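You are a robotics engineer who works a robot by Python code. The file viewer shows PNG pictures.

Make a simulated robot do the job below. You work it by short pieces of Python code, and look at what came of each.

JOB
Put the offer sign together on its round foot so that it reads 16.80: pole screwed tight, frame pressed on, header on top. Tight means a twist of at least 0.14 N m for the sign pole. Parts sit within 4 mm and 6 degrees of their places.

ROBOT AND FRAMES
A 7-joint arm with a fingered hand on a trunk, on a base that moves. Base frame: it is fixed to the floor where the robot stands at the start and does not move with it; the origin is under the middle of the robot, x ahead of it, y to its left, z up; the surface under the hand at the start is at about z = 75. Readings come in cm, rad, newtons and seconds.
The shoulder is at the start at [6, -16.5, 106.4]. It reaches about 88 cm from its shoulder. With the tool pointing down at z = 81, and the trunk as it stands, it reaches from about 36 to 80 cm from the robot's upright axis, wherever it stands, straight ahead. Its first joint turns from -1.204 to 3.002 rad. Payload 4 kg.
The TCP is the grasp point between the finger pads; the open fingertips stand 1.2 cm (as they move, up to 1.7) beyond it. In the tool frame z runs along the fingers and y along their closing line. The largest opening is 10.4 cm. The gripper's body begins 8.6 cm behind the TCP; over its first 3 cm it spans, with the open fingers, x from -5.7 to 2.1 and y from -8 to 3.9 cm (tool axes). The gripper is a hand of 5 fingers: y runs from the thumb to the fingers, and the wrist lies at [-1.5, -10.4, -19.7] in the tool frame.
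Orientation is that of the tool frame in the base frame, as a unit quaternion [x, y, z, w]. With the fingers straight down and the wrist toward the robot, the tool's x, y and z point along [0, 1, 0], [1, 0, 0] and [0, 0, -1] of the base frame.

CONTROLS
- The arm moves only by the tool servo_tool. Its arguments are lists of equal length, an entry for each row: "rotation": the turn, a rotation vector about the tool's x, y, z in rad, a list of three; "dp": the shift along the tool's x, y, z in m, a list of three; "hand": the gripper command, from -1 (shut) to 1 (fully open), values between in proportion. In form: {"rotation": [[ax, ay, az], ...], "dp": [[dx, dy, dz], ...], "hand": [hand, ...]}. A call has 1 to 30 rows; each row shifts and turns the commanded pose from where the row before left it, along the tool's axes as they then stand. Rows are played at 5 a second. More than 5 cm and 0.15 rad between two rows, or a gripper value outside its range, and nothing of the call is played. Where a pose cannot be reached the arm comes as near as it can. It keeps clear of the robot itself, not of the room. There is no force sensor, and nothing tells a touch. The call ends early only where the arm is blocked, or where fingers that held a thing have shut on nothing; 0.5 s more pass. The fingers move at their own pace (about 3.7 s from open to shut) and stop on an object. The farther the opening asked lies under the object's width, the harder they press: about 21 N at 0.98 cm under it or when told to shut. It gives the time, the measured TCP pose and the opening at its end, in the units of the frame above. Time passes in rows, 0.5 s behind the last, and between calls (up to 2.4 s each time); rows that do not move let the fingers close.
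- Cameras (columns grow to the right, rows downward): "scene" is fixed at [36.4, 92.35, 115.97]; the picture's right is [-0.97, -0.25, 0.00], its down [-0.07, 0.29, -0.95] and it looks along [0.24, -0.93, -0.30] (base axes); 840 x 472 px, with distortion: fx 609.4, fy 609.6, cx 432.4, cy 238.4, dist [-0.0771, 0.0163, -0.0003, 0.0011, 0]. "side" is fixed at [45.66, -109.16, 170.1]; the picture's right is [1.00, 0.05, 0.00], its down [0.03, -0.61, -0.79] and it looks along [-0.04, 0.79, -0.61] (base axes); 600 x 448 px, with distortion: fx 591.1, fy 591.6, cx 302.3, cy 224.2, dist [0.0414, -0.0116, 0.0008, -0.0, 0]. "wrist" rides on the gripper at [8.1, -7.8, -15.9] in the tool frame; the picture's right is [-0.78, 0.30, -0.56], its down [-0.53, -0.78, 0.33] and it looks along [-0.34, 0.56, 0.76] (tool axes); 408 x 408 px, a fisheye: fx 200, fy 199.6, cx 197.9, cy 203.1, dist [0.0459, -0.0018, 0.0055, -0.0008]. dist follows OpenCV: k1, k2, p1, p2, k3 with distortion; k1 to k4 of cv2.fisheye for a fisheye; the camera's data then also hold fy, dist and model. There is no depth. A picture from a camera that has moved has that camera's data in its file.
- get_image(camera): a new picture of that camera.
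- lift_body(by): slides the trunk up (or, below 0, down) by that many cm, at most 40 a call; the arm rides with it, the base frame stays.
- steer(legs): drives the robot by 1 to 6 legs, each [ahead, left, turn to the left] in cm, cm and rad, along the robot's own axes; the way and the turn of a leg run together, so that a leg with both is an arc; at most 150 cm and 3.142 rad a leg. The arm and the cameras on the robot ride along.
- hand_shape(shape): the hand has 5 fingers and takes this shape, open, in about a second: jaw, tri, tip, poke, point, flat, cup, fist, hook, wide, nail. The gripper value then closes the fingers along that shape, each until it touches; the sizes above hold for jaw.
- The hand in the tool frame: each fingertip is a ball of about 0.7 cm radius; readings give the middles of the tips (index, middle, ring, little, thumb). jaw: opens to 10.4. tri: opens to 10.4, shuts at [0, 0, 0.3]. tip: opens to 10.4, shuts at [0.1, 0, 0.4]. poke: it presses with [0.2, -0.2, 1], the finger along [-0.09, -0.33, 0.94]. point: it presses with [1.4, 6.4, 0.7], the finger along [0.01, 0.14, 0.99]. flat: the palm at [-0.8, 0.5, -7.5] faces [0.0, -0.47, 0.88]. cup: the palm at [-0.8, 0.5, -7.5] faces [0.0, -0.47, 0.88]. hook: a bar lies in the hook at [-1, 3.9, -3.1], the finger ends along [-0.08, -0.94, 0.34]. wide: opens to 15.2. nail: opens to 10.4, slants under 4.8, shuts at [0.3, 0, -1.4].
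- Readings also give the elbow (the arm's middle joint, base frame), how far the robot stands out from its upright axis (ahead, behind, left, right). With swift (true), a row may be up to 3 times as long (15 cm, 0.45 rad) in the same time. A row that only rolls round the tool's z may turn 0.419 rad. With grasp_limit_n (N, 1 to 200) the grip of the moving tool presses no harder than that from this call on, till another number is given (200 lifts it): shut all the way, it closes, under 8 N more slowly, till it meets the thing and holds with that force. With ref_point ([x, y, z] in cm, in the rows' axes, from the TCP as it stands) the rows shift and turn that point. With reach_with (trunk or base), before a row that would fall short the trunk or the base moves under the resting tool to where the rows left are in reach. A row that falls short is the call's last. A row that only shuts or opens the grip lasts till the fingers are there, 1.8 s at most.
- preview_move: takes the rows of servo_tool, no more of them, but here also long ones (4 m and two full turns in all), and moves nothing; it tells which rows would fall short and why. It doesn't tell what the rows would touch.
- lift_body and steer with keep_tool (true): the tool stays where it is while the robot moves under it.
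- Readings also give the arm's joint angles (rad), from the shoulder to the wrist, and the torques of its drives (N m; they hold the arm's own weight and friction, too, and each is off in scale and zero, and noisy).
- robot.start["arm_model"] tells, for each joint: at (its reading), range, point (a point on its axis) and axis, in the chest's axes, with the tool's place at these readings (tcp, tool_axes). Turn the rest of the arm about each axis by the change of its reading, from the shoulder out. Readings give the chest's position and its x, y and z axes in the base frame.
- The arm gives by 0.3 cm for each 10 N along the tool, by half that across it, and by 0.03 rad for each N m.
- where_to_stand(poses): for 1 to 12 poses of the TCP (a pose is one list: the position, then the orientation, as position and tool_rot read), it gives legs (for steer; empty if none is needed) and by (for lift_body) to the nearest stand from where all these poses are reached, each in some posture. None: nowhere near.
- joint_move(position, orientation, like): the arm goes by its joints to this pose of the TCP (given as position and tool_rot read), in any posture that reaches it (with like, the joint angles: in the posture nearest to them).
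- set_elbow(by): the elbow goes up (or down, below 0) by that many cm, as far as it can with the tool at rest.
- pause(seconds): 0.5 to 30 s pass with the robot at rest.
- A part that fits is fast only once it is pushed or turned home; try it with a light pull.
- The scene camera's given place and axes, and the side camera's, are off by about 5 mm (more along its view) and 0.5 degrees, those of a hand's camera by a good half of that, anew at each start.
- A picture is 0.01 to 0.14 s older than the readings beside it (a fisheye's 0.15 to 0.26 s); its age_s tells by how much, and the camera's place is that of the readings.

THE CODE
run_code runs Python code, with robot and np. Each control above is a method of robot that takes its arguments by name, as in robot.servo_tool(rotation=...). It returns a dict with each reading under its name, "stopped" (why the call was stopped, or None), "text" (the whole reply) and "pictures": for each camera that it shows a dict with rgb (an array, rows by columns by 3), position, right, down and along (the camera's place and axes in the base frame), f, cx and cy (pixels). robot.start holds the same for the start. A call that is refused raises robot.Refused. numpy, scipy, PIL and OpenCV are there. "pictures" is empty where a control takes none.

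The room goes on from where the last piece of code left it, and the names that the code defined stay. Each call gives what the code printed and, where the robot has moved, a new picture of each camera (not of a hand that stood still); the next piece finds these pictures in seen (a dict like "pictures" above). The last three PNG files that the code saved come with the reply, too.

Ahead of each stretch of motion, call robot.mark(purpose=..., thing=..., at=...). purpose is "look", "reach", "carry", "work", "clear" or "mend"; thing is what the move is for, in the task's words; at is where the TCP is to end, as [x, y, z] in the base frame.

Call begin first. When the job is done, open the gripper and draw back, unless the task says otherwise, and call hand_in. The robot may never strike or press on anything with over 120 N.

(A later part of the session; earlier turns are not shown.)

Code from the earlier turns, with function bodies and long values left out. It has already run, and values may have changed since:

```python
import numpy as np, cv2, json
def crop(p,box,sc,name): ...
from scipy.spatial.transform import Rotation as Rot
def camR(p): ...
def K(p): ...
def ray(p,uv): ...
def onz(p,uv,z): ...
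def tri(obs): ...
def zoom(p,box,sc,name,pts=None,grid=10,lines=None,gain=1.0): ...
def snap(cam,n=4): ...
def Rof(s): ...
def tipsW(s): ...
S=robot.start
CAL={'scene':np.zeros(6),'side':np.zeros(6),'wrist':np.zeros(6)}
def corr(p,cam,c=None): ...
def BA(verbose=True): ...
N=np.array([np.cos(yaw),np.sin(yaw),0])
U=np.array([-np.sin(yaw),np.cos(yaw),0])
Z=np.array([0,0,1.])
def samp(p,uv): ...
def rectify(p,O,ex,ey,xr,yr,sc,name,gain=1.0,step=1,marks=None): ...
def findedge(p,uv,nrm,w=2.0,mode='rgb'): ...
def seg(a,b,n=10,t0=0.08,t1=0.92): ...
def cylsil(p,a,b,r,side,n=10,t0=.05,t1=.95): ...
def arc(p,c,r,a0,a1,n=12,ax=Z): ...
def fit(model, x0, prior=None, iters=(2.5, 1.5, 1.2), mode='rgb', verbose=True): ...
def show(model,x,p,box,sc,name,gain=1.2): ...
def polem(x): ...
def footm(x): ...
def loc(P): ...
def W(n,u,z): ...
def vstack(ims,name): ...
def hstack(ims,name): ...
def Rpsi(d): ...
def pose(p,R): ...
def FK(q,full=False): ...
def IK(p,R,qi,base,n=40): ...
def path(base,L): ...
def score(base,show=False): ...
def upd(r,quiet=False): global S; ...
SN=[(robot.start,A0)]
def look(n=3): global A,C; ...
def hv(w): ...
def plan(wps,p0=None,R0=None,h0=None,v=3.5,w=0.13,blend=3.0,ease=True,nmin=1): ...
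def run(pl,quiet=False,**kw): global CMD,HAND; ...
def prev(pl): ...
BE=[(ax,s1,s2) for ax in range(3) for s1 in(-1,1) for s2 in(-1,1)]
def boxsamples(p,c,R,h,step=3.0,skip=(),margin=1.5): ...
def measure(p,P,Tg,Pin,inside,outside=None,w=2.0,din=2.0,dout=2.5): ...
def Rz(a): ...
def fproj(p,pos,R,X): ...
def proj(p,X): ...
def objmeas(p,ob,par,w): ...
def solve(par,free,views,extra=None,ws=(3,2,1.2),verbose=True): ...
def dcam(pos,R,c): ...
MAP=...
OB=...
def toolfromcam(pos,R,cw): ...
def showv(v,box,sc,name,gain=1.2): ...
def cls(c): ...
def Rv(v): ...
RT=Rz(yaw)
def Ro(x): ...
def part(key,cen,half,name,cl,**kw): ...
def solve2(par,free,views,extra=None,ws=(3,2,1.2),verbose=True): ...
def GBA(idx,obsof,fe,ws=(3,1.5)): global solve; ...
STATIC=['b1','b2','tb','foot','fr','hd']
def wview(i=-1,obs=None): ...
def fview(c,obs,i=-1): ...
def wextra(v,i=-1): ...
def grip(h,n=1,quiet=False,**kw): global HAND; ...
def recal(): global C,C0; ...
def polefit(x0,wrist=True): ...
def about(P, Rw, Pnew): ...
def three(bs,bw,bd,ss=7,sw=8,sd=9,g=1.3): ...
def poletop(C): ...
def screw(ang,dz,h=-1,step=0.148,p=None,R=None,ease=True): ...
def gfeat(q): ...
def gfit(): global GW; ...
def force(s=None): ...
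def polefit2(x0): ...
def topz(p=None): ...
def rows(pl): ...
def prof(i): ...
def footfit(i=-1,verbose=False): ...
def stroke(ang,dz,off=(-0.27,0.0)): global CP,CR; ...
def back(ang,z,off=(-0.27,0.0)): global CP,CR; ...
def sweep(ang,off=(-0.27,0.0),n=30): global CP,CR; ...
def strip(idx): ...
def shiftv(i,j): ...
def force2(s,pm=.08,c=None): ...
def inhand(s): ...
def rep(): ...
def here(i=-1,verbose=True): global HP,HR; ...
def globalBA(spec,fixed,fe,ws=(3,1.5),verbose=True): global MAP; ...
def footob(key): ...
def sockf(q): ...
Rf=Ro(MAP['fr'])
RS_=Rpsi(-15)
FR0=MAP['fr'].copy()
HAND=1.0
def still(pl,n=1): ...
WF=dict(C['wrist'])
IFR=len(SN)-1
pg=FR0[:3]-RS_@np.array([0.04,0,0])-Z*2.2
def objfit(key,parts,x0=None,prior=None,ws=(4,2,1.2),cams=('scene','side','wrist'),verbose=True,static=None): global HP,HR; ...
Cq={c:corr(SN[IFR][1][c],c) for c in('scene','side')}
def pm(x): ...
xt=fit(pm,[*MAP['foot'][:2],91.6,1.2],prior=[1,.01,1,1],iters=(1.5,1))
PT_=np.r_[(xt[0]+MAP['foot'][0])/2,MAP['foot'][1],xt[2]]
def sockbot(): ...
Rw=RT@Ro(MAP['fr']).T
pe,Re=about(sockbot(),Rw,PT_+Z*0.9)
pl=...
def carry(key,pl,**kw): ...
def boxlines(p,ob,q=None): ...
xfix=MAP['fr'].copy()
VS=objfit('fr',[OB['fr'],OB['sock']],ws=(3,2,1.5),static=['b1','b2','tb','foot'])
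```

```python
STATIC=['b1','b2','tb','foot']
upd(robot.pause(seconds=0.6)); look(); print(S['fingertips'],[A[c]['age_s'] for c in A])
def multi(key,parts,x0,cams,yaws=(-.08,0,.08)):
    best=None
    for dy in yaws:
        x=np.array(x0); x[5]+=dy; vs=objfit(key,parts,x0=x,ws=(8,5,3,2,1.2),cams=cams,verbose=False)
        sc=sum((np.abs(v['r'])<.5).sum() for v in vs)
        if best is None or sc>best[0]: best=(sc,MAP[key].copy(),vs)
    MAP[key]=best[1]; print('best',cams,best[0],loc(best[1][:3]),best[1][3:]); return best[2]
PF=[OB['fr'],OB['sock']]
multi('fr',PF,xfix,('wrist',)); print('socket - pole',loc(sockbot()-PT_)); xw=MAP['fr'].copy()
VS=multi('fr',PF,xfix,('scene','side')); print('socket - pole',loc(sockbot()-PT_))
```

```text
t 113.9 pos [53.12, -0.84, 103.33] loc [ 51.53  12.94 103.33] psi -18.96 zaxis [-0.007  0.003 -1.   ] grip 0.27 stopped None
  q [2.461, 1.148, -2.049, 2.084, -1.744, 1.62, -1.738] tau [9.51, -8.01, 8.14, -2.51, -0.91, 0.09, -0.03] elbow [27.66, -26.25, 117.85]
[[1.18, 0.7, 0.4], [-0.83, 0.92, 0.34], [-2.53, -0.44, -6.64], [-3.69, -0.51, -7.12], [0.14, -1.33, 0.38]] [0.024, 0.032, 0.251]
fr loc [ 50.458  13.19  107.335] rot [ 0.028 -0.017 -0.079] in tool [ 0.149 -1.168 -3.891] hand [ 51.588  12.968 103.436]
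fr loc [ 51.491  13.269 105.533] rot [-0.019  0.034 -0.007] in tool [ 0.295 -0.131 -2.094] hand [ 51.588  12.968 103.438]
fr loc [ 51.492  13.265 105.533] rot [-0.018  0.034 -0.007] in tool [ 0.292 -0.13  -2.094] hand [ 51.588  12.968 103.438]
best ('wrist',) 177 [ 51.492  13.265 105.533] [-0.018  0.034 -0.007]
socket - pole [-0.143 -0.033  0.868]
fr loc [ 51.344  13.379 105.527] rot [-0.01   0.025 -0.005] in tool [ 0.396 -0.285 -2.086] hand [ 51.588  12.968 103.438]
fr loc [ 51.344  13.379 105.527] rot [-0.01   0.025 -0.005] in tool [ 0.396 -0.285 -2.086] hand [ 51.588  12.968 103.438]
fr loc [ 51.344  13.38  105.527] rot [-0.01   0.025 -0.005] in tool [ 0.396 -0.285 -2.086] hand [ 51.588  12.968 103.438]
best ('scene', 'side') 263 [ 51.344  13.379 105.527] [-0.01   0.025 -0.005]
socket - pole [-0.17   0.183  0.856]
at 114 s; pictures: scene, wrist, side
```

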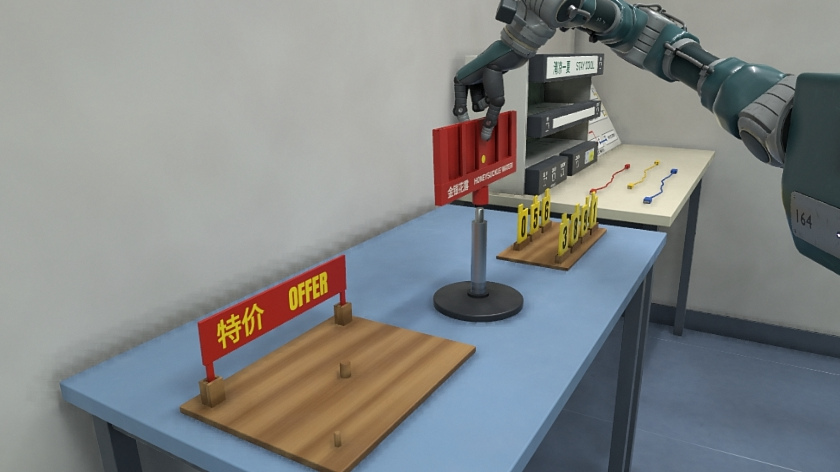

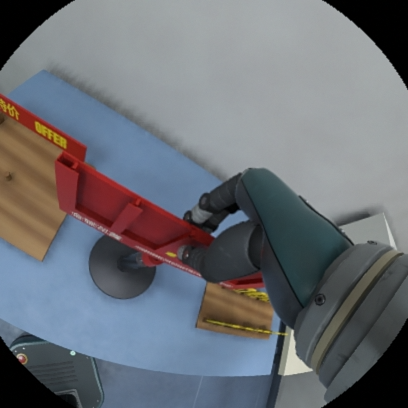

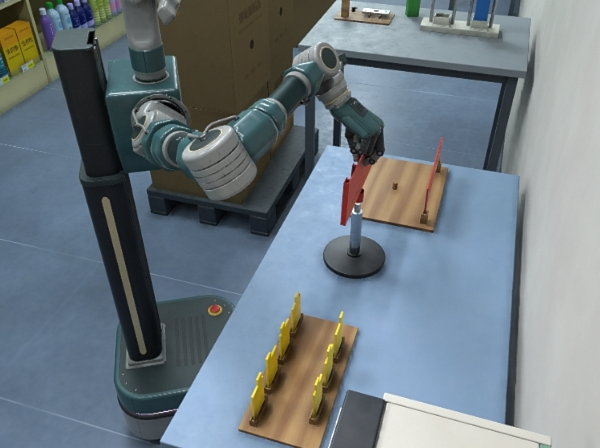

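```python
VS=objfit('fr',PF,x0=(xw+MAP['fr'])/2,ws=(3,2,1.5)); print('socket - pole',loc(sockbot()-PT_))
Rw=RT@Ro(MAP['fr']).T; p1,R1=about(sockbot(),Rw,PT_+Z*0.5)
pl=still(((HP,HR),[((HP+p1)/2,Rv(Rot.from_matrix(Rw).as_rotvec()/2)@HR,-1),(p1,R1,-1)]+[(p1-Z*d,R1,-1) for d in(.25,.55,.9,1.2)]))
carry('fr',pl); CP,CR=CMD; force(); print(S['fingertips'])
VS=objfit('fr',PF,ws=(5,3,2,1.2)); print('socket - pole',loc(sockbot()-PT_))
three((420,90,540,250),(100,200,230,300),(320,130,400,260),6,9,8)
```

```text
w b1:21 0.19/0.38 b2:31 -0.04/0.19 tb:41 0.16/0.30 foot:35 -0.15/0.12 fr:53 -0.06/0.41 sock:12 -0.12/0.36
scene fr:91 -0.02/0.22 sock:20 -0.20/0.43
side fr:35 0.02/0.42 sock:7 0.16/0.11
v [0.0128, 0.0748, 0.048, -0.0007, -0.0005, 0.0003] sd [0.047, 0.029, 0.039, 0.001, 0.001, 0.001]
fr [53.1063, -0.5288, 105.5099, -0.0109, 0.0296, -0.0062] sd [0.02, 0.033, 0.015, 0.002, 0.002, 0.001]
fr loc [ 51.434  13.234 105.51 ] rot [-0.011  0.03  -0.006] in tool [ 0.238 -0.162 -2.111] hand [ 51.566  12.988 103.398]
socket - pole [-0.138  0.034  0.841]
t 115.4 pos [52.83, -0.76, 102.32] loc [ 51.23  12.94 102.32] psi -18.41 zaxis [ 0.032  0.011 -0.999] grip 0.36 stopped None
  q [2.445, 1.182, -2.051, 2.135, -1.798, 1.595, -1.712] tau [4.13, -7.42, 4.11, -1.18, 0.22, 0.21, -0.18] elbow [27.52, -27.11, 116.54]
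  rows 7 err [-0.12  0.14  0.45] [ 0.005 -0.006  0.003]
  resid [-4.45  0.19 -3.16  0.81  0.88 -0.01 -0.04] F on things [ 2.4  1.8 -9.6] M [-0.14  0.2  -0.09]
[[0.71, 0.86, 0.62], [-0.8, 0.75, 0.26], [-2.53, -0.44, -6.64], [-3.69, -0.51, -7.12], [0.08, -1.15, 0.41]]
w b1:23 0.35/0.38 b2:32 -0.10/0.17 tb:40 0.19/0.21 foot:35 -0.10/0.11 fr:56 0.05/0.36 sock:13 -0.08/0.38
scene fr:90 0.02/0.21 sock:17 -0.07/0.18
side fr:33 0.06/0.32 sock:7 0.04/0.28
v [0.0874, 0.0712, -0.1371, 0.0002, -0.0002, 0.0022] sd [0.046, 0.029, 0.038, 0.001, 0.001, 0.001]
fr [52.7823, -0.5907, 104.6267, -0.0373, 0.0114, -0.0316] sd [0.02, 0.033, 0.015, 0.002, 0.002, 0.001]
fr loc [ 51.137  13.09  104.627] rot [-0.037  0.011 -0.032] in tool [ 0.166 -0.074 -2.134] hand [ 51.258  12.958 102.493]
socket - pole [-0.205 -0.455 -0.038]
at 115 s; pictures: scene, wrist, side, a.png, b.png, c.png
```

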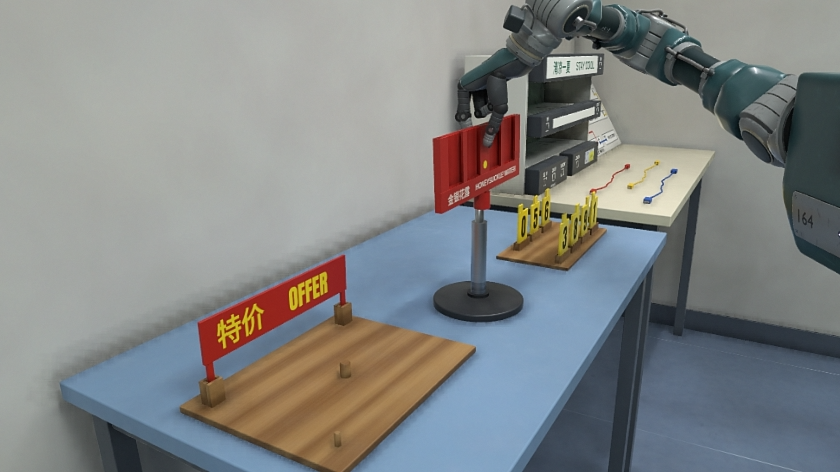

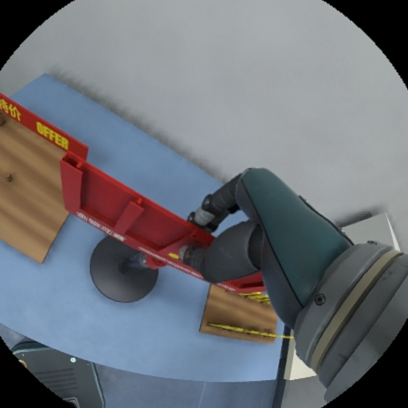

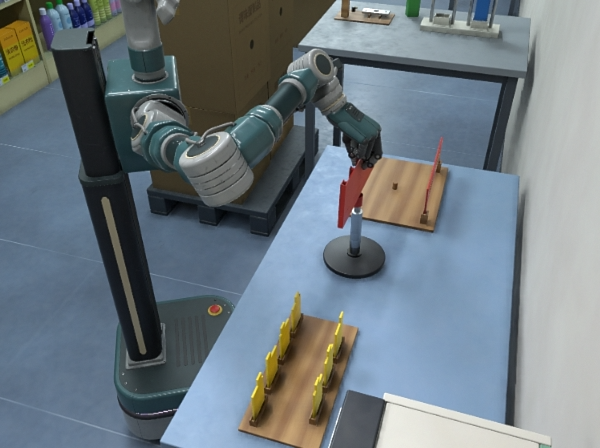

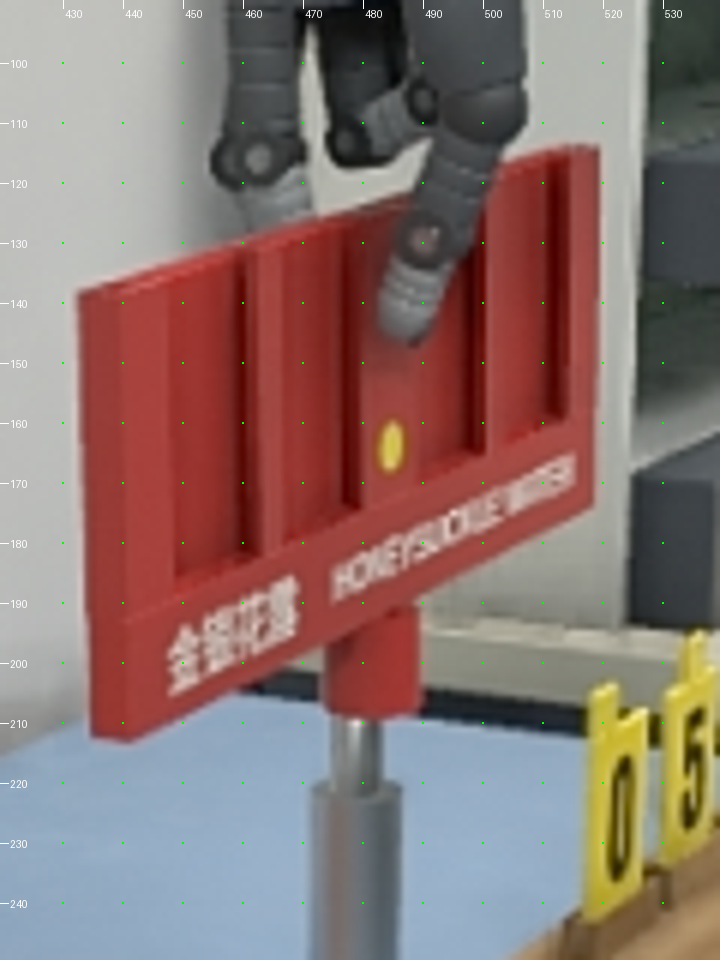

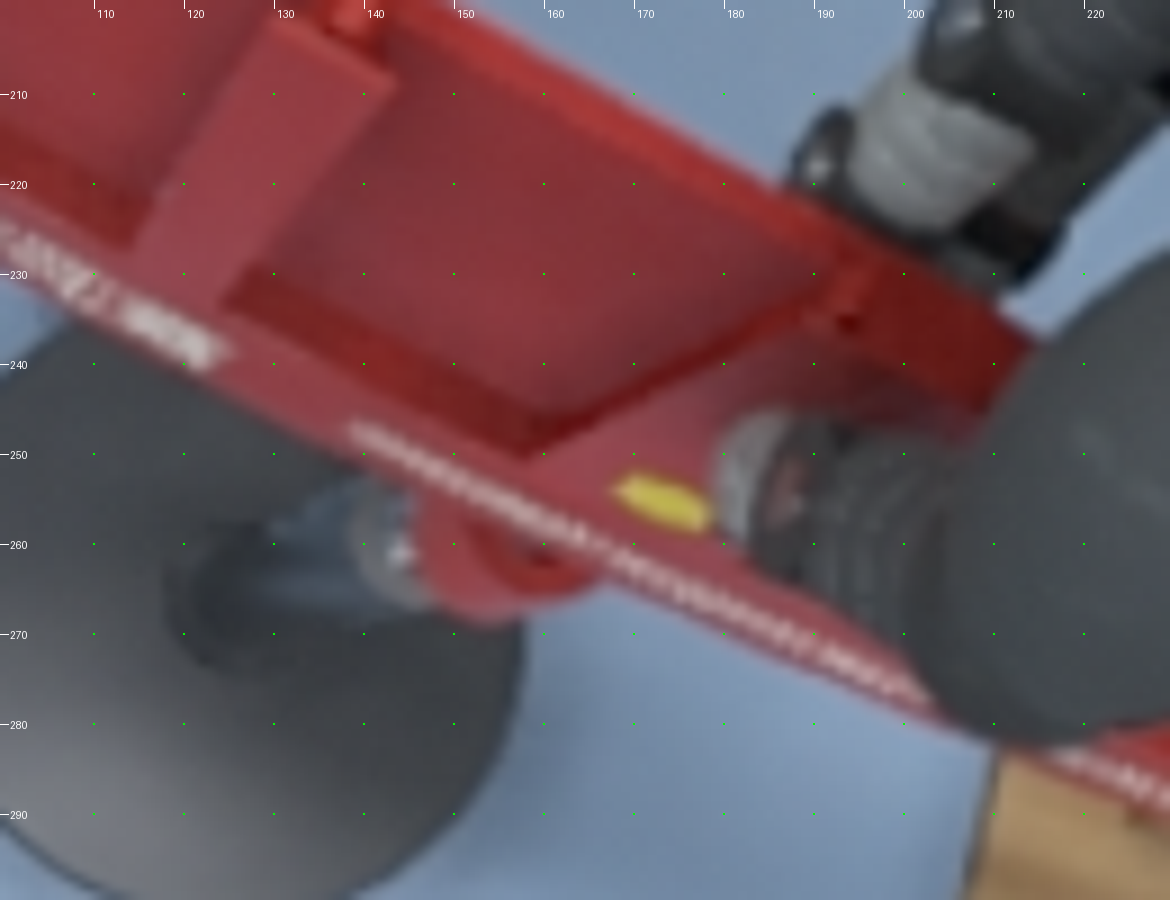

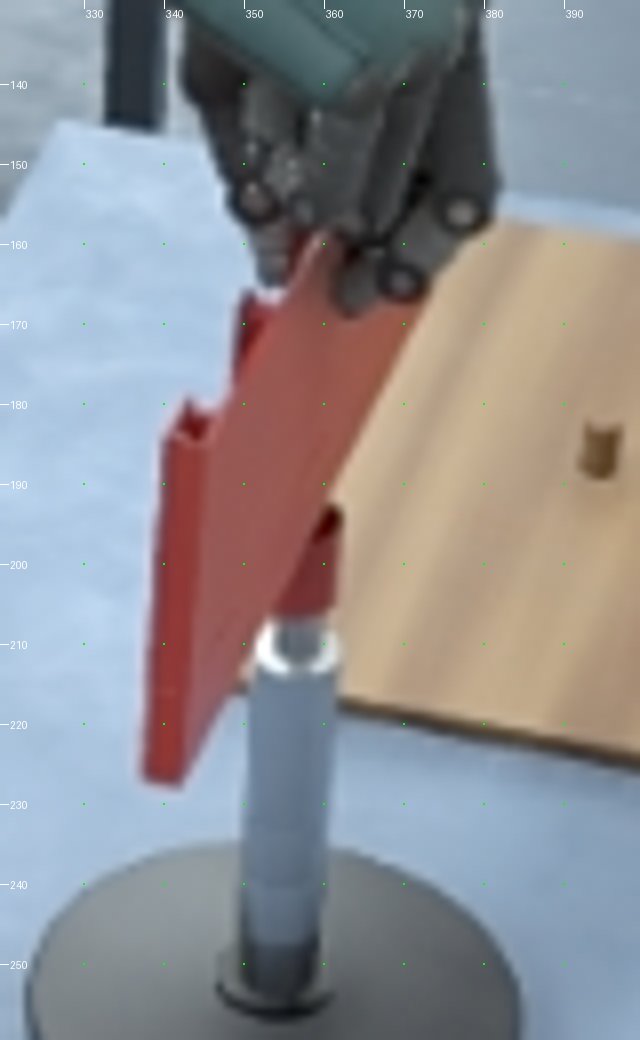

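```python
robot.mark(purpose='mend',thing='frame',at=[float(a) for a in CP+Z*.8])
d=0.1*N+0.15*U
pl=still(((CP,CR),[(CP+Z*.45,CR,-1),(CP+Z*.75,CR,-1),(CP+Z*.85+d*.5,CR,-1),(CP+Z*.85+d,CR,-1)]),2)
carry('fr',pl); CP,CR=CMD; force(); print(S['fingertips']); x0=MAP['fr'].copy()
import io,contextlib
def both(key,parts,x0,ref):
    with contextlib.redirect_stdout(io.StringIO()): multi(key,parts,x0,('wrist',))
    xw=MAP[key].copy(); print('wrist',loc(xw[:3]),xw[3:],ref())
    with contextlib.redirect_stdout(io.StringIO()): multi(key,parts,x0,('scene','side'))
    print('fixed',loc(MAP[key][:3]),MAP[key][3:],ref())
    vs=objfit(key,parts,x0=(xw+MAP[key])/2,ws=(3,2,1.5),verbose=False); print('joint',ref(),[(len(v['r']),v['r'].std().round(2)) for v in vs]); return vs
fref=lambda:loc(sockbot()-PT_)
VS=both('fr',PF,x0,fref)
```

```text
t 116.7 pos [52.97, -0.89, 102.51] loc [ 51.4   12.85 102.51] psi -18.40 zaxis [ 0.025  0.01  -1.   ] grip 0.27 stopped None
  q [2.466, 1.169, -2.07, 2.128, -1.782, 1.592, -1.714] tau [9.88, -8.06, 8.15, -2.27, -0.97, 0.16, -0.01] elbow [27.05, -26.89, 117.52]
  rows 6 err [-0.12 -0.11 -0.21] [0.005 0.001 0.003]
  resid [ 1.23 -0.39  0.85 -0.2  -0.28 -0.04  0.11] F on things [-0.4  0.3  2.5] M [-0.05 -0.1  -0.12]
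[[1.32, 0.4, 0.26], [-0.85, 1.16, 0.37], [-2.53, -0.44, -6.64], [-3.69, -0.51, -7.12], [-0.28, -1.23, 0.23]]
wrist [ 51.866  11.874 104.269] [0.041 0.008 0.28 ] [ 0.5   -0.665 -0.394]
fixed [ 51.259  13.45  104.792] [0.014 0.043 0.069] [-0.498  0.551  0.131]
fr loc [ 51.314  13.286 104.793] rot [0.045 0.05  0.201] in tool [ 0.3   -0.086 -2.079] hand [ 51.425  13.016 102.712]
joint [-0.583  0.75   0.148] [(155, np.float64(0.33)), (27, np.float64(0.32)), (12, np.float64(0.66))]
at 117 s; pictures: scene, wrist, side
```

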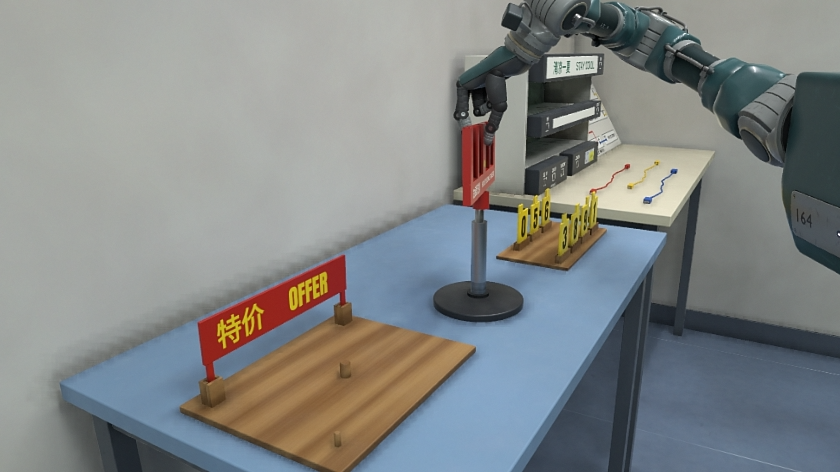

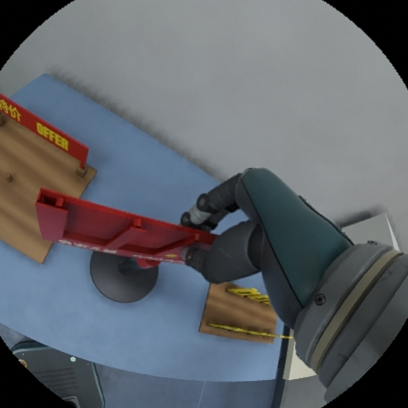

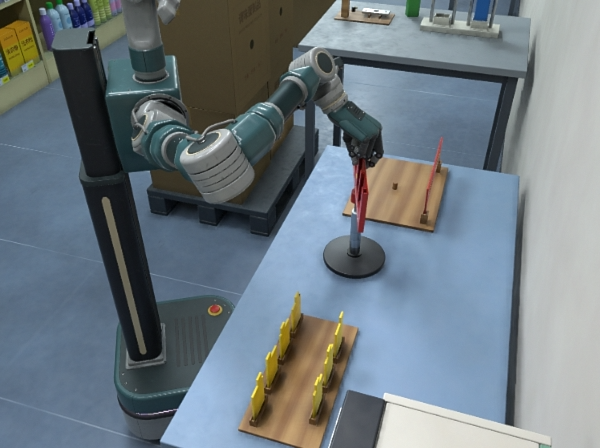

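```python
x1=x0.copy(); x1[3:]=[0,0.02,0.3]
VS=both('fr',PF,x1,fref)
three((430,70,530,240),(130,180,250,290),(320,110,400,260),6,9,8)
print(S['text'])
```

```text
wrist [ 51.358  12.898 104.761] [0.081 0.045 0.295] [-0.556  0.798  0.141]
fixed [ 51.271  13.064 104.794] [0.067 0.04  0.292] [-0.563  0.798  0.159]
fr loc [ 51.327  12.958 104.775] rot [0.073 0.043 0.292] in tool [-0.036 -0.036 -2.067] hand [ 51.41   13.025 102.709]
joint [-0.555  0.759  0.146] [(188, np.float64(0.29)), (68, np.float64(0.3)), (40, np.float64(0.38))]
t: 116.7
position: [52.97, -0.89, 102.51]
tool_rot: [0.811, 0.585, 0.013, 0.003]
grip_width: 0.27
shape: tri
fingertips: [[1.32, 0.4, 0.26], [-0.85, 1.16, 0.37], [-2.53, -0.44, -6.64], [-3.69, -0.51, -7.12], [-0.28, -1.23, 0.23]]
joint angles: [2.466, 1.169, -2.07, 2.128, -1.782, 1.592, -1.714]
joint torques: [9.88, -8.06, 8.15, -2.27, -0.97, 0.16, -0.01]
elbow: [27.05, -26.89, 117.52]
joints allow a turn about the tool's z of: [5.061, -1.047]
trunk travel left (down, up): [-55.9, 35.1]
robot x, y, heading: [-0.05, 14.89, 0.247]
stands out: [51.7, 24.0, 24.0, 55.0]
chest position: [0.37, 14.54, 106.38]
chest axes: [[0.9687, 0.2482, -0.0019], [-0.2482, 0.9687, 0.0034], [0.0027, -0.0029, 1.0]]
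at 117 s; pictures: a.png, b.png, c.png
```

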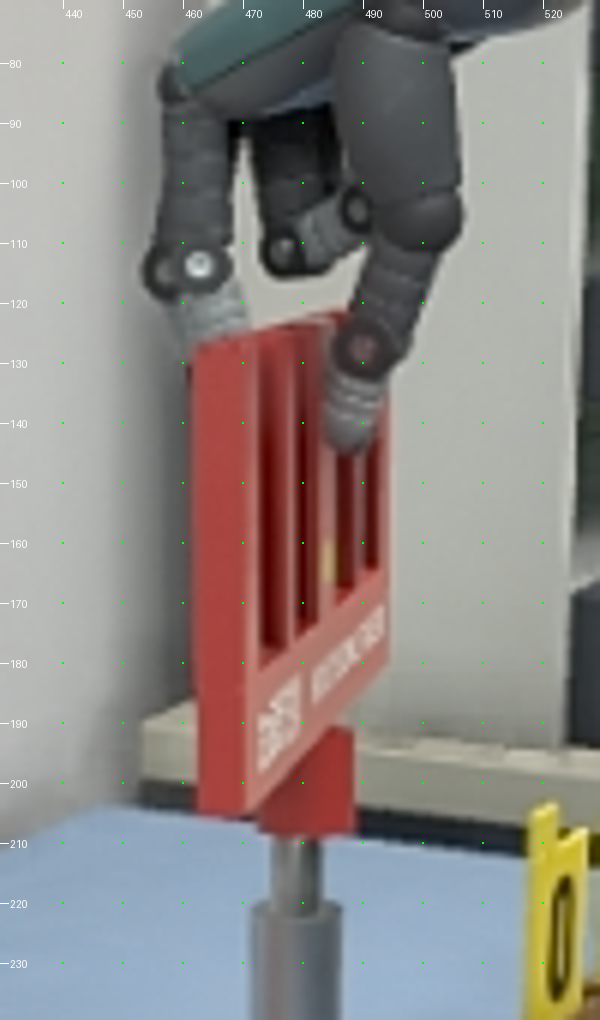

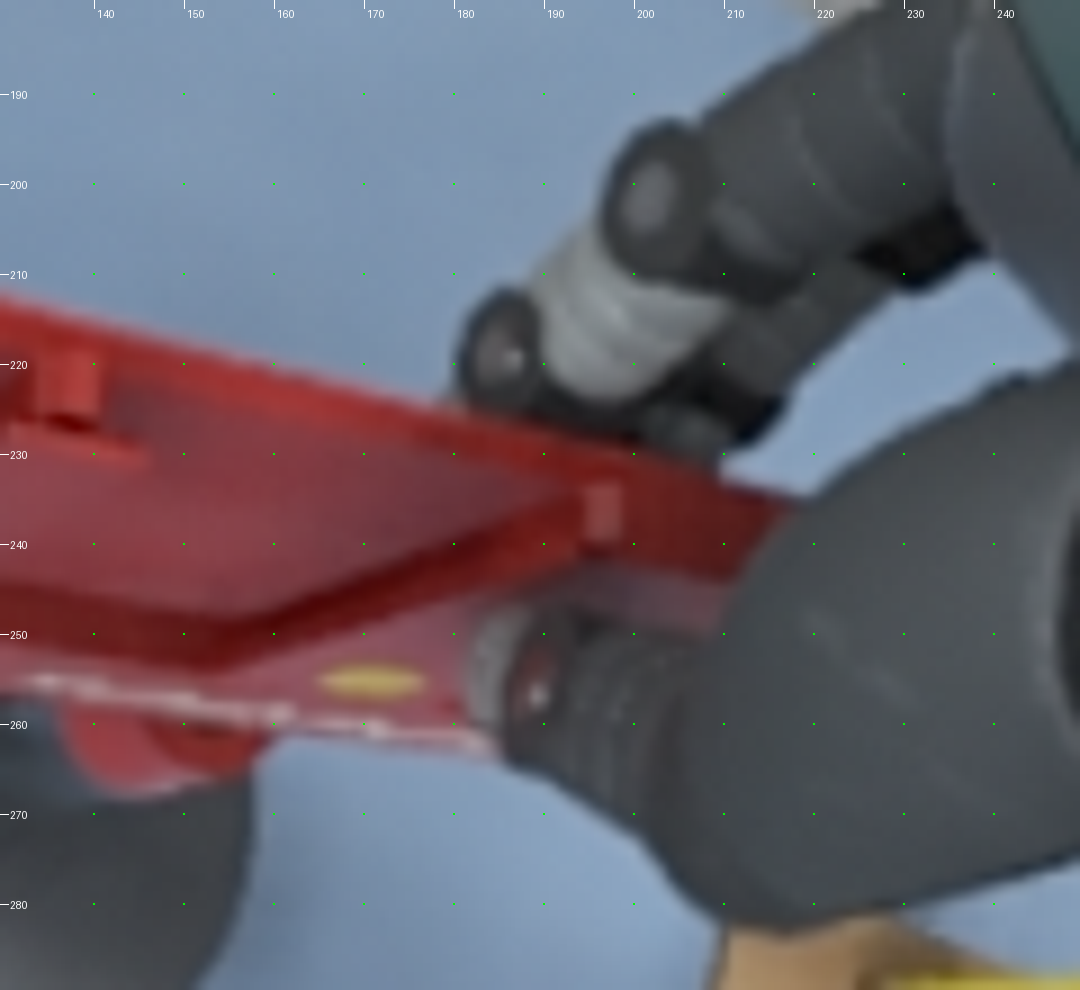

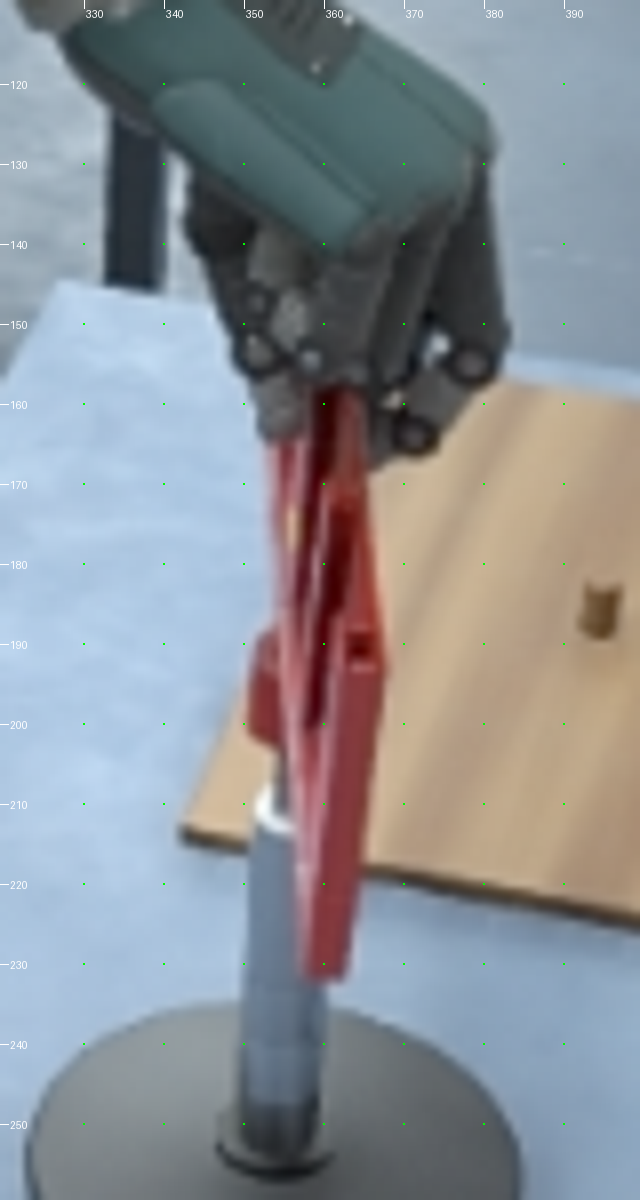

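```python
Rw=RT@Ro(MAP['fr']).T; sb=sockbot(); rv=Rot.from_matrix(Rw).as_rotvec(); seq=[]
for t in (1-np.cos(np.linspace(0,np.pi,8)[1:]))/2:
    tg=sb*(1-t)+(PT_+Z*.25)*t+Z*0.15*np.sin(np.pi*t)**.5; p,R=about(sb,Rv(rv*t),tg); seq.append((p,R,-1))
carry('fr',still(((HP,HR),seq),2)); CP,CR=CMD; force(); print(S['fingertips'])
VS=both('fr',PF,MAP['fr'].copy(),fref)
```

```text
t 118.7 pos [52.83, -0.8, 102.76] loc [ 51.24  12.9  102.76] psi -34.81 zaxis [ 0.035 -0.083 -0.996] grip 0.24 stopped None
  q [2.438, 1.016, -2.086, 2.098, -1.785, 1.787, -1.415] tau [10.7, -6.88, 7.81, -2.73, -1.0, 0.51, -0.07] elbow [29.89, -23.49, 120.82]
  rows 9 err [-0.12 -0.01 -0.11] [-0.002  0.003  0.001]
  resid [ 0.91 -0.88  0.53 -0.2  -0.59  0.42 -0.21] F on things [ 0.2 -0.3  2.6] M [-0.48 -0.05  0.01]
[[0.87, 0.67, 0.38], [-0.76, 0.79, 0.35], [-2.53, -0.44, -6.64], [-3.69, -0.51, -7.12], [0.12, -1.34, 0.4]]
wrist [ 50.264  14.152 106.406] [-0.077 -0.073 -0.263] [-0.108 -0.032  1.805]
fixed [ 50.951  13.271 104.97 ] [-0.068 -0.03  -0.266] [ 0.035 -0.721  0.331]
fr loc [ 50.964  13.245 104.964] rot [-0.068 -0.03  -0.266] in tool [ 0.149 -0.229 -2.14 ] hand [ 51.247  12.868 102.859]
joint [ 0.051 -0.744  0.325] [(177, np.float64(0.29)), (125, np.float64(0.28)), (66, np.float64(0.38))]
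at 119 s; pictures: scene, wrist, side
```

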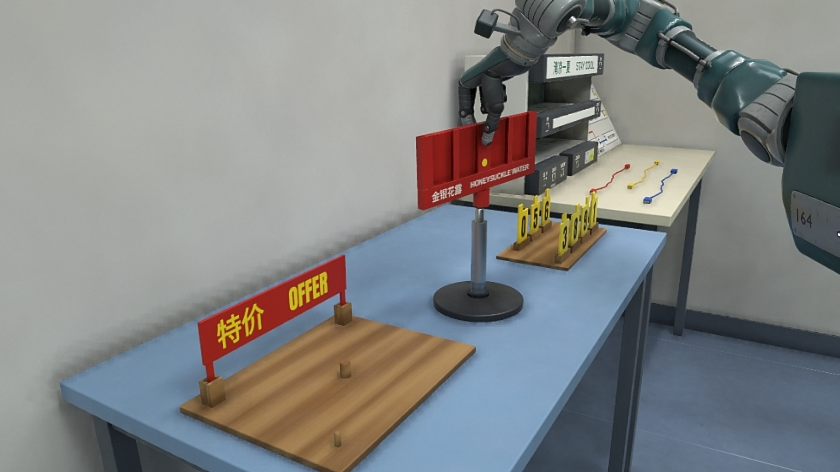

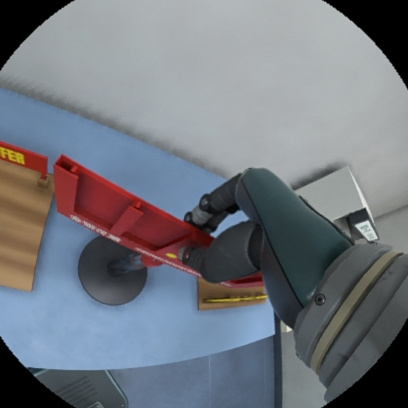

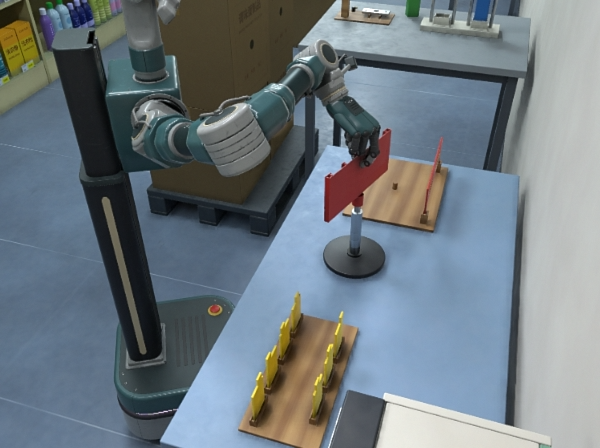

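```python
def align(key,P,tgt,Rt,n=6,hop=0.0,nstill=2,**kw):
    Rw=Rt@Ro(MAP[key]).T; rv=Rot.from_matrix(Rw).as_rotvec(); seq=[]
    for t in (1-np.cos(np.linspace(0,np.pi,n+1)[1:]))/2:
        p,R=about(P,Rv(rv*t),P*(1-t)+tgt*t+Z*hop*np.sin(np.pi*t)); seq.append((p,R,HAND))
    carry(key,still(((HP,HR),seq),nstill),**kw)
    global CP,CR; CP,CR=CMD
align('fr',sockbot(),PT_+Z*.3,RT,6,0.05,grasp_limit_n=10); force(); print(S['fingertips'])
VS=both('fr',PF,MAP['fr'].copy(),fref)
```

```text
t 120.4 pos [53.27, -0.83, 102.77] loc [ 51.67  12.99 102.77] psi -19.89 zaxis [ 0.034 -0.003 -0.999] grip 0.31 stopped None
  q [2.473, 1.154, -2.077, 2.122, -1.789, 1.607, -1.691] tau [9.55, -7.32, 8.07, -2.15, -1.01, 0.18, 0.0] elbow [27.46, -26.56, 117.77]
  rows 8 err [ 0.21  0.03 -0.07] [ 0.     0.001 -0.003]
  resid [ 0.86  0.26  0.81 -0.01 -0.39 -0.02  0.09] F on things [-0.6 -0.6  1.6] M [ 0.06 -0.3  -0.01]
[[0.95, 0.72, 0.42], [-0.81, 0.98, 0.35], [-2.53, -0.44, -6.64], [-3.69, -0.51, -7.12], [0.0, -1.39, 0.25]]
wrist [ 51.495  13.026 104.936] [0.008 0.026 0.012] [-0.03   0.074  0.265]
fixed [ 51.382  13.147 104.957] [0.014 0.019 0.016] [-0.059  0.265  0.285]
fr loc [ 51.463  13.004 104.938] rot [0.013 0.024 0.014] in tool [ 0.032 -0.103 -2.086] hand [ 51.633  12.974 102.857]
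joint [-0.033  0.112  0.268] [(196, np.float64(0.33)), (108, np.float64(0.34)), (41, np.float64(0.34))]
at 120 s; pictures: scene, wrist, side
```

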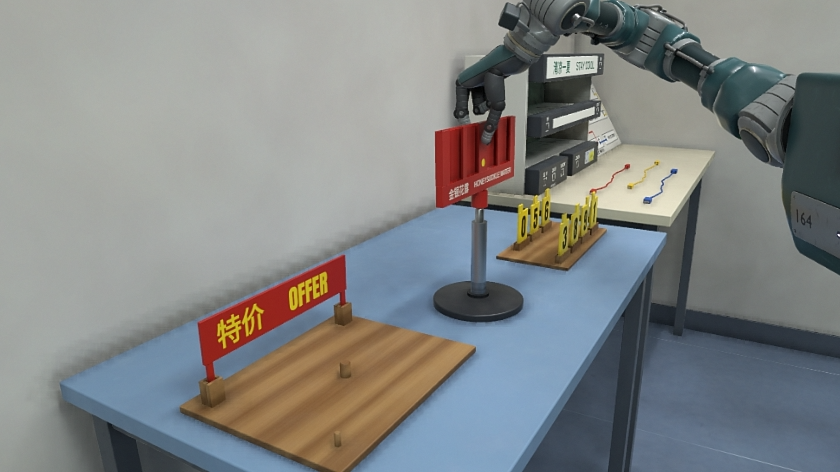

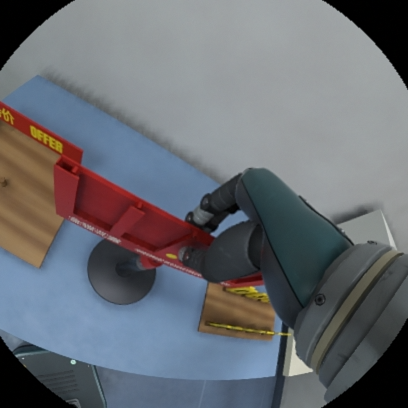

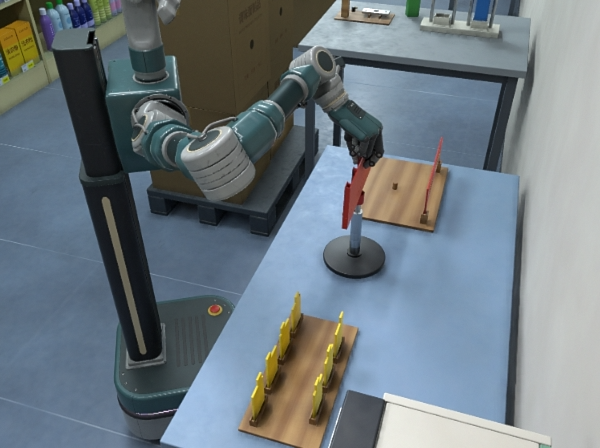

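```python
robot.mark(purpose='carry',thing='frame',at=[float(a) for a in CP-Z*2.3])
d=-0.08*U+0.02*N
carry('fr',still(((CP,CR),[(CP+d-Z*z,CR,-1) for z in(.15,.4,.65,.85)]))); CP,CR=CMD; force(); print(S['fingertips'])
VS=both('fr',PF,MAP['fr'].copy(),fref)
```

```text
t 121.6 pos [53.08, -1.01, 101.93] loc [ 51.53  12.76 101.93] psi -19.89 zaxis [ 0.034 -0.003 -0.999] grip 0.38 stopped None
  q [2.461, 1.166, -2.084, 2.138, -1.808, 1.6, -1.681] tau [8.97, -7.35, 7.89, -2.04, -1.04, 0.07, -0.02] elbow [27.39, -26.63, 117.34]
  rows 5 err [ 0.02 -0.07 -0.06] [ 0.     0.001 -0.003]
  resid [ 0.33  0.2   0.62  0.02 -0.43 -0.13  0.07] F on things [ 0.3 -0.2  0.6] M [ 0.01 -0.31  0.01]
[[0.95, 0.72, 0.42], [-0.81, 0.98, 0.35], [-2.53, -0.44, -6.64], [-3.69, -0.51, -7.12], [0.0, -1.39, 0.25]]
wrist [ 51.399  12.907 104.082] [0.009 0.025 0.01 ] [-0.119 -0.041 -0.588]
fixed [ 51.32   12.995 104.125] [0.015 0.018 0.014] [-0.096  0.125 -0.546]
fr loc [ 51.384  12.888 104.109] rot [0.014 0.021 0.013] in tool [ 0.016 -0.118 -2.089] hand [ 51.569  12.874 102.025]
joint [-0.082  0.015 -0.561] [(192, np.float64(0.36)), (106, np.float64(0.23)), (41, np.float64(0.38))]
at 122 s; pictures: scene, wrist, side
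```

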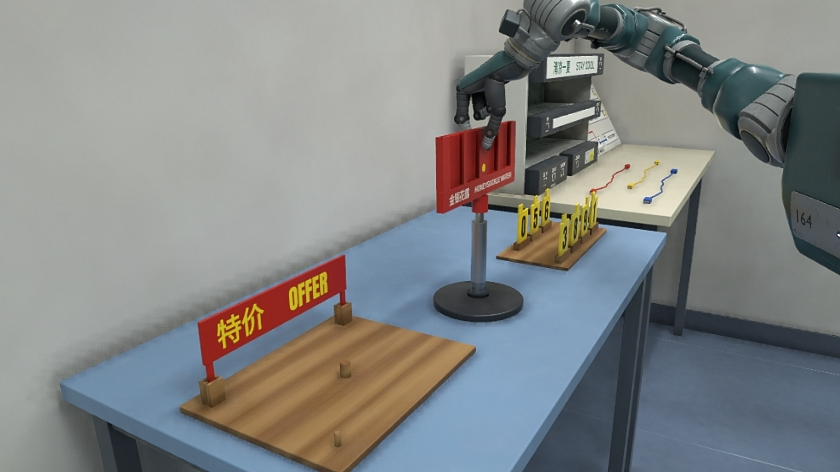

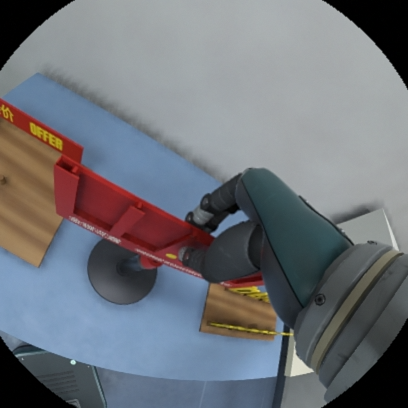

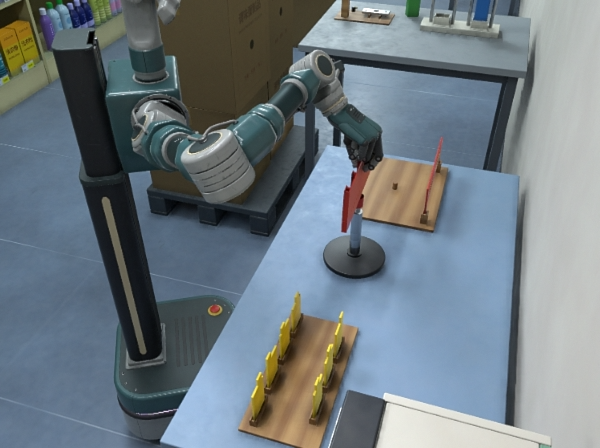

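```python
robot.mark(purpose='work',thing='frame',at=[float(a) for a in CP-Z*1.8])
Rw=RT@Ro(MAP['fr']).T; sb=sockbot(); rv=Rot.from_matrix(Rw).as_rotvec(); seq=[]
for t,z in((.5,-.7),(1,-1.0),(1,-1.35),(1,-1.7),(1,-2.05),(1,-2.35)):
    p,R=about(sb,Rv(rv*t),PT_+Z*z-0.03*N); seq.append((p,R,-1))
carry('fr',still(((HP,HR),seq))); CP,CR=CMD; force(); print(S['fingertips'])
VS=both('fr',PF,MAP['fr'].copy(),fref)
zoom(C['scene'],(455,195,505,240),18,'a.png',gain=1.3)
```

```text
t 123.2 pos [52.98, -0.72, 100.35] loc [ 51.36  13.02 100.35] psi -20.37 zaxis [ 0.054 -0.018 -0.998] grip 0.4 stopped None
  q [2.431, 1.168, -2.098, 2.182, -1.862, 1.595, -1.627] tau [8.05, -6.95, 6.53, -1.11, -0.22, 0.44, -0.18] elbow [27.85, -26.65, 117.07]
  rows 7 err [-0.02  0.01  0.1 ] [ 0.005 -0.004  0.003]
  resid [-0.52  0.22 -0.67  0.83  0.26  0.24 -0.12] F on things [-1.9 -0.6 -1.6] M [-0.07 -0.2   0.06]
[[0.95, 0.72, 0.42], [-0.74, 0.99, 0.44], [-2.53, -0.44, -6.64], [-3.69, -0.51, -7.12], [0.0, -1.39, 0.25]]
wrist [ 51.141  13.132 102.503] [-0.01   0.007  0.004] [-0.129 -0.062 -2.172]
fixed [ 51.019  13.237 102.548] [-0.001 -0.003  0.007] [-0.13   0.161 -2.127]
fr loc [ 51.099  13.094 102.525] rot [-0.002  0.001  0.006] in tool [ 0.024 -0.1   -2.105] hand [ 51.314  13.051 100.428]
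joint [-0.098  0.005 -2.151] [(191, np.float64(0.32)), (106, np.float64(0.27)), (41, np.float64(0.27))]
at 123 s; pictures: scene, wrist, side, a.png
```

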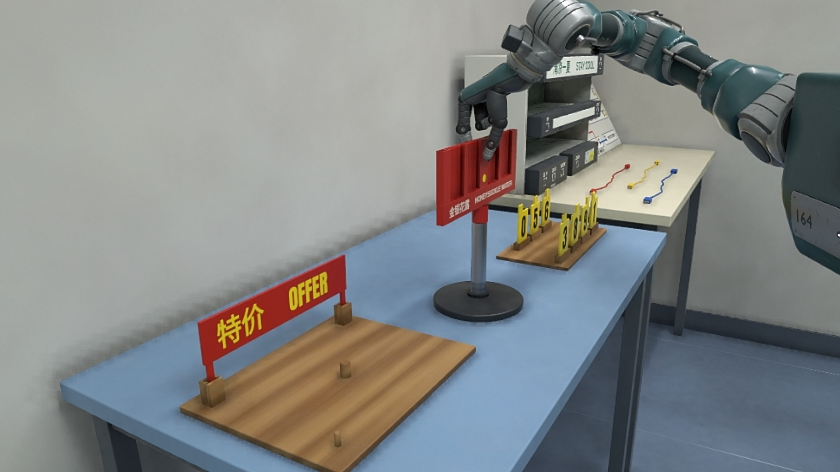

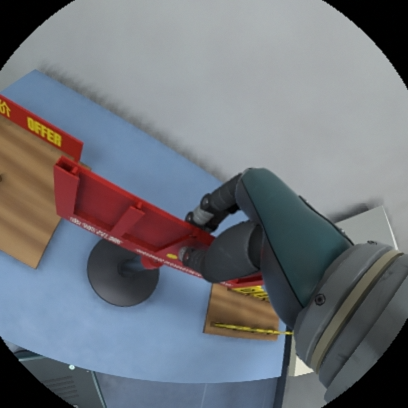

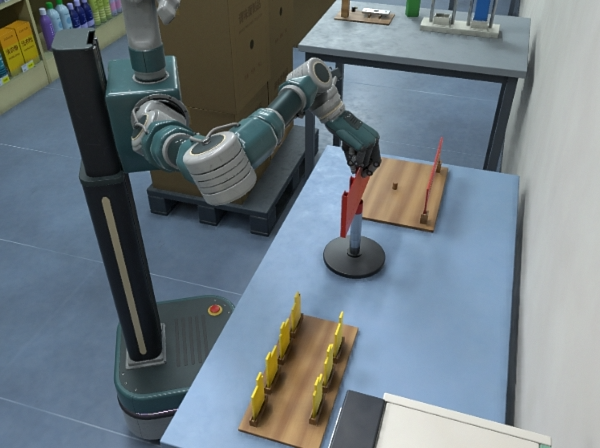

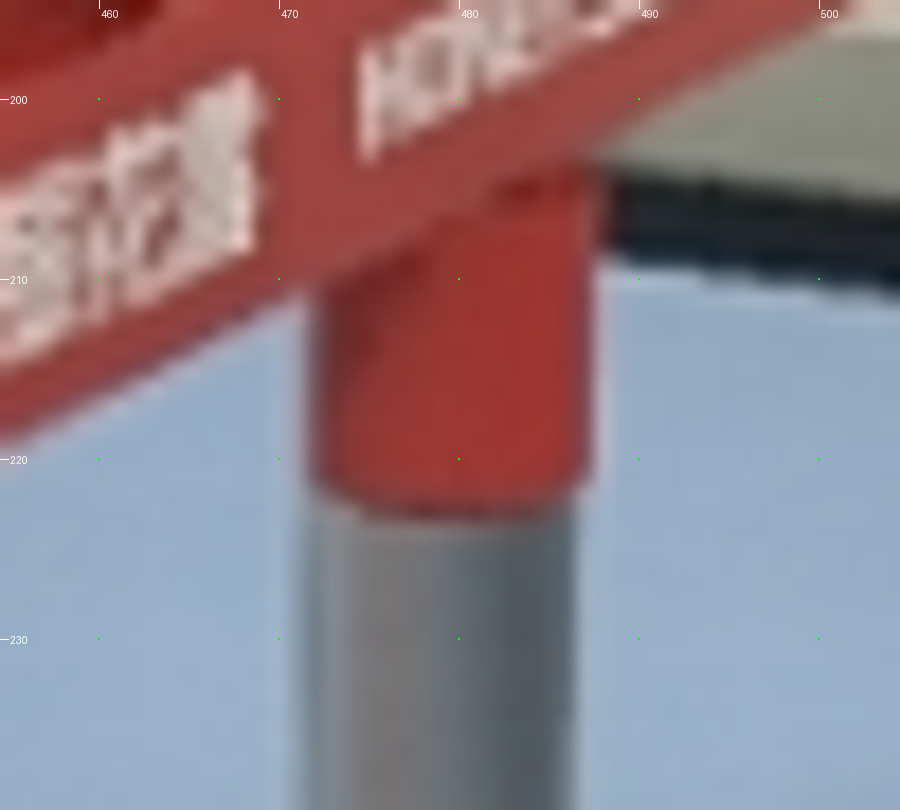

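```python
carry('fr',still(((CP,CR),[(CP+0.06*N-Z*z,CR,-1) for z in(.15,.35,.55,.7)])),grasp_limit_n=14); CP,CR=CMD; force(); print(S['fingertips'])
x1=MAP['fr'].copy(); x1[2]=102.45; VS=both('fr',PF,x1,fref)
zoom(C['scene'],(455,195,505,240),18,'a.png',gain=1.3)
```

```text
t 124.3 pos [53.01, -0.74, 100.16] loc [ 51.4   13.01 100.16] psi -20.47 zaxis [ 0.06  -0.017 -0.998] grip 0.5 stopped None
  q [2.421, 1.166, -2.098, 2.178, -1.873, 1.587, -1.623] tau [3.55, -6.32, 3.65, -0.49, 0.34, 0.28, -0.09] elbow [27.75, -26.87, 116.64]
  rows 5 err [-0.05  0.01  0.61] [ 0.007 -0.01   0.002]
  resid [-5.08  0.79 -3.55  1.41  0.8   0.06 -0.02] F on things [  1.5   0.7 -11.8] M [-0.18 -0.3  -0.1 ]
[[0.68, 0.78, 0.45], [-0.93, 0.83, 0.47], [-2.53, -0.44, -6.64], [-3.69, -0.51, -7.12], [-0.07, -1.3, 0.26]]
wrist [ 51.21   13.102 102.448] [-0.009  0.008  0.002] [-0.085 -0.078 -2.226]
fixed [ 51.164  13.213 102.447] [-0.003  0.002  0.006] [-0.052  0.111 -2.228]
fr loc [ 51.228  13.1   102.429] rot [-0.004  0.006  0.005] in tool [-0.006 -0.018 -2.141] hand [ 51.374  13.1   100.294]
joint [-0.033 -0.016 -2.245] [(187, np.float64(0.33)), (109, np.float64(0.31)), (41, np.float64(0.28))]
at 124 s; pictures: scene, wrist, side, a.png
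```

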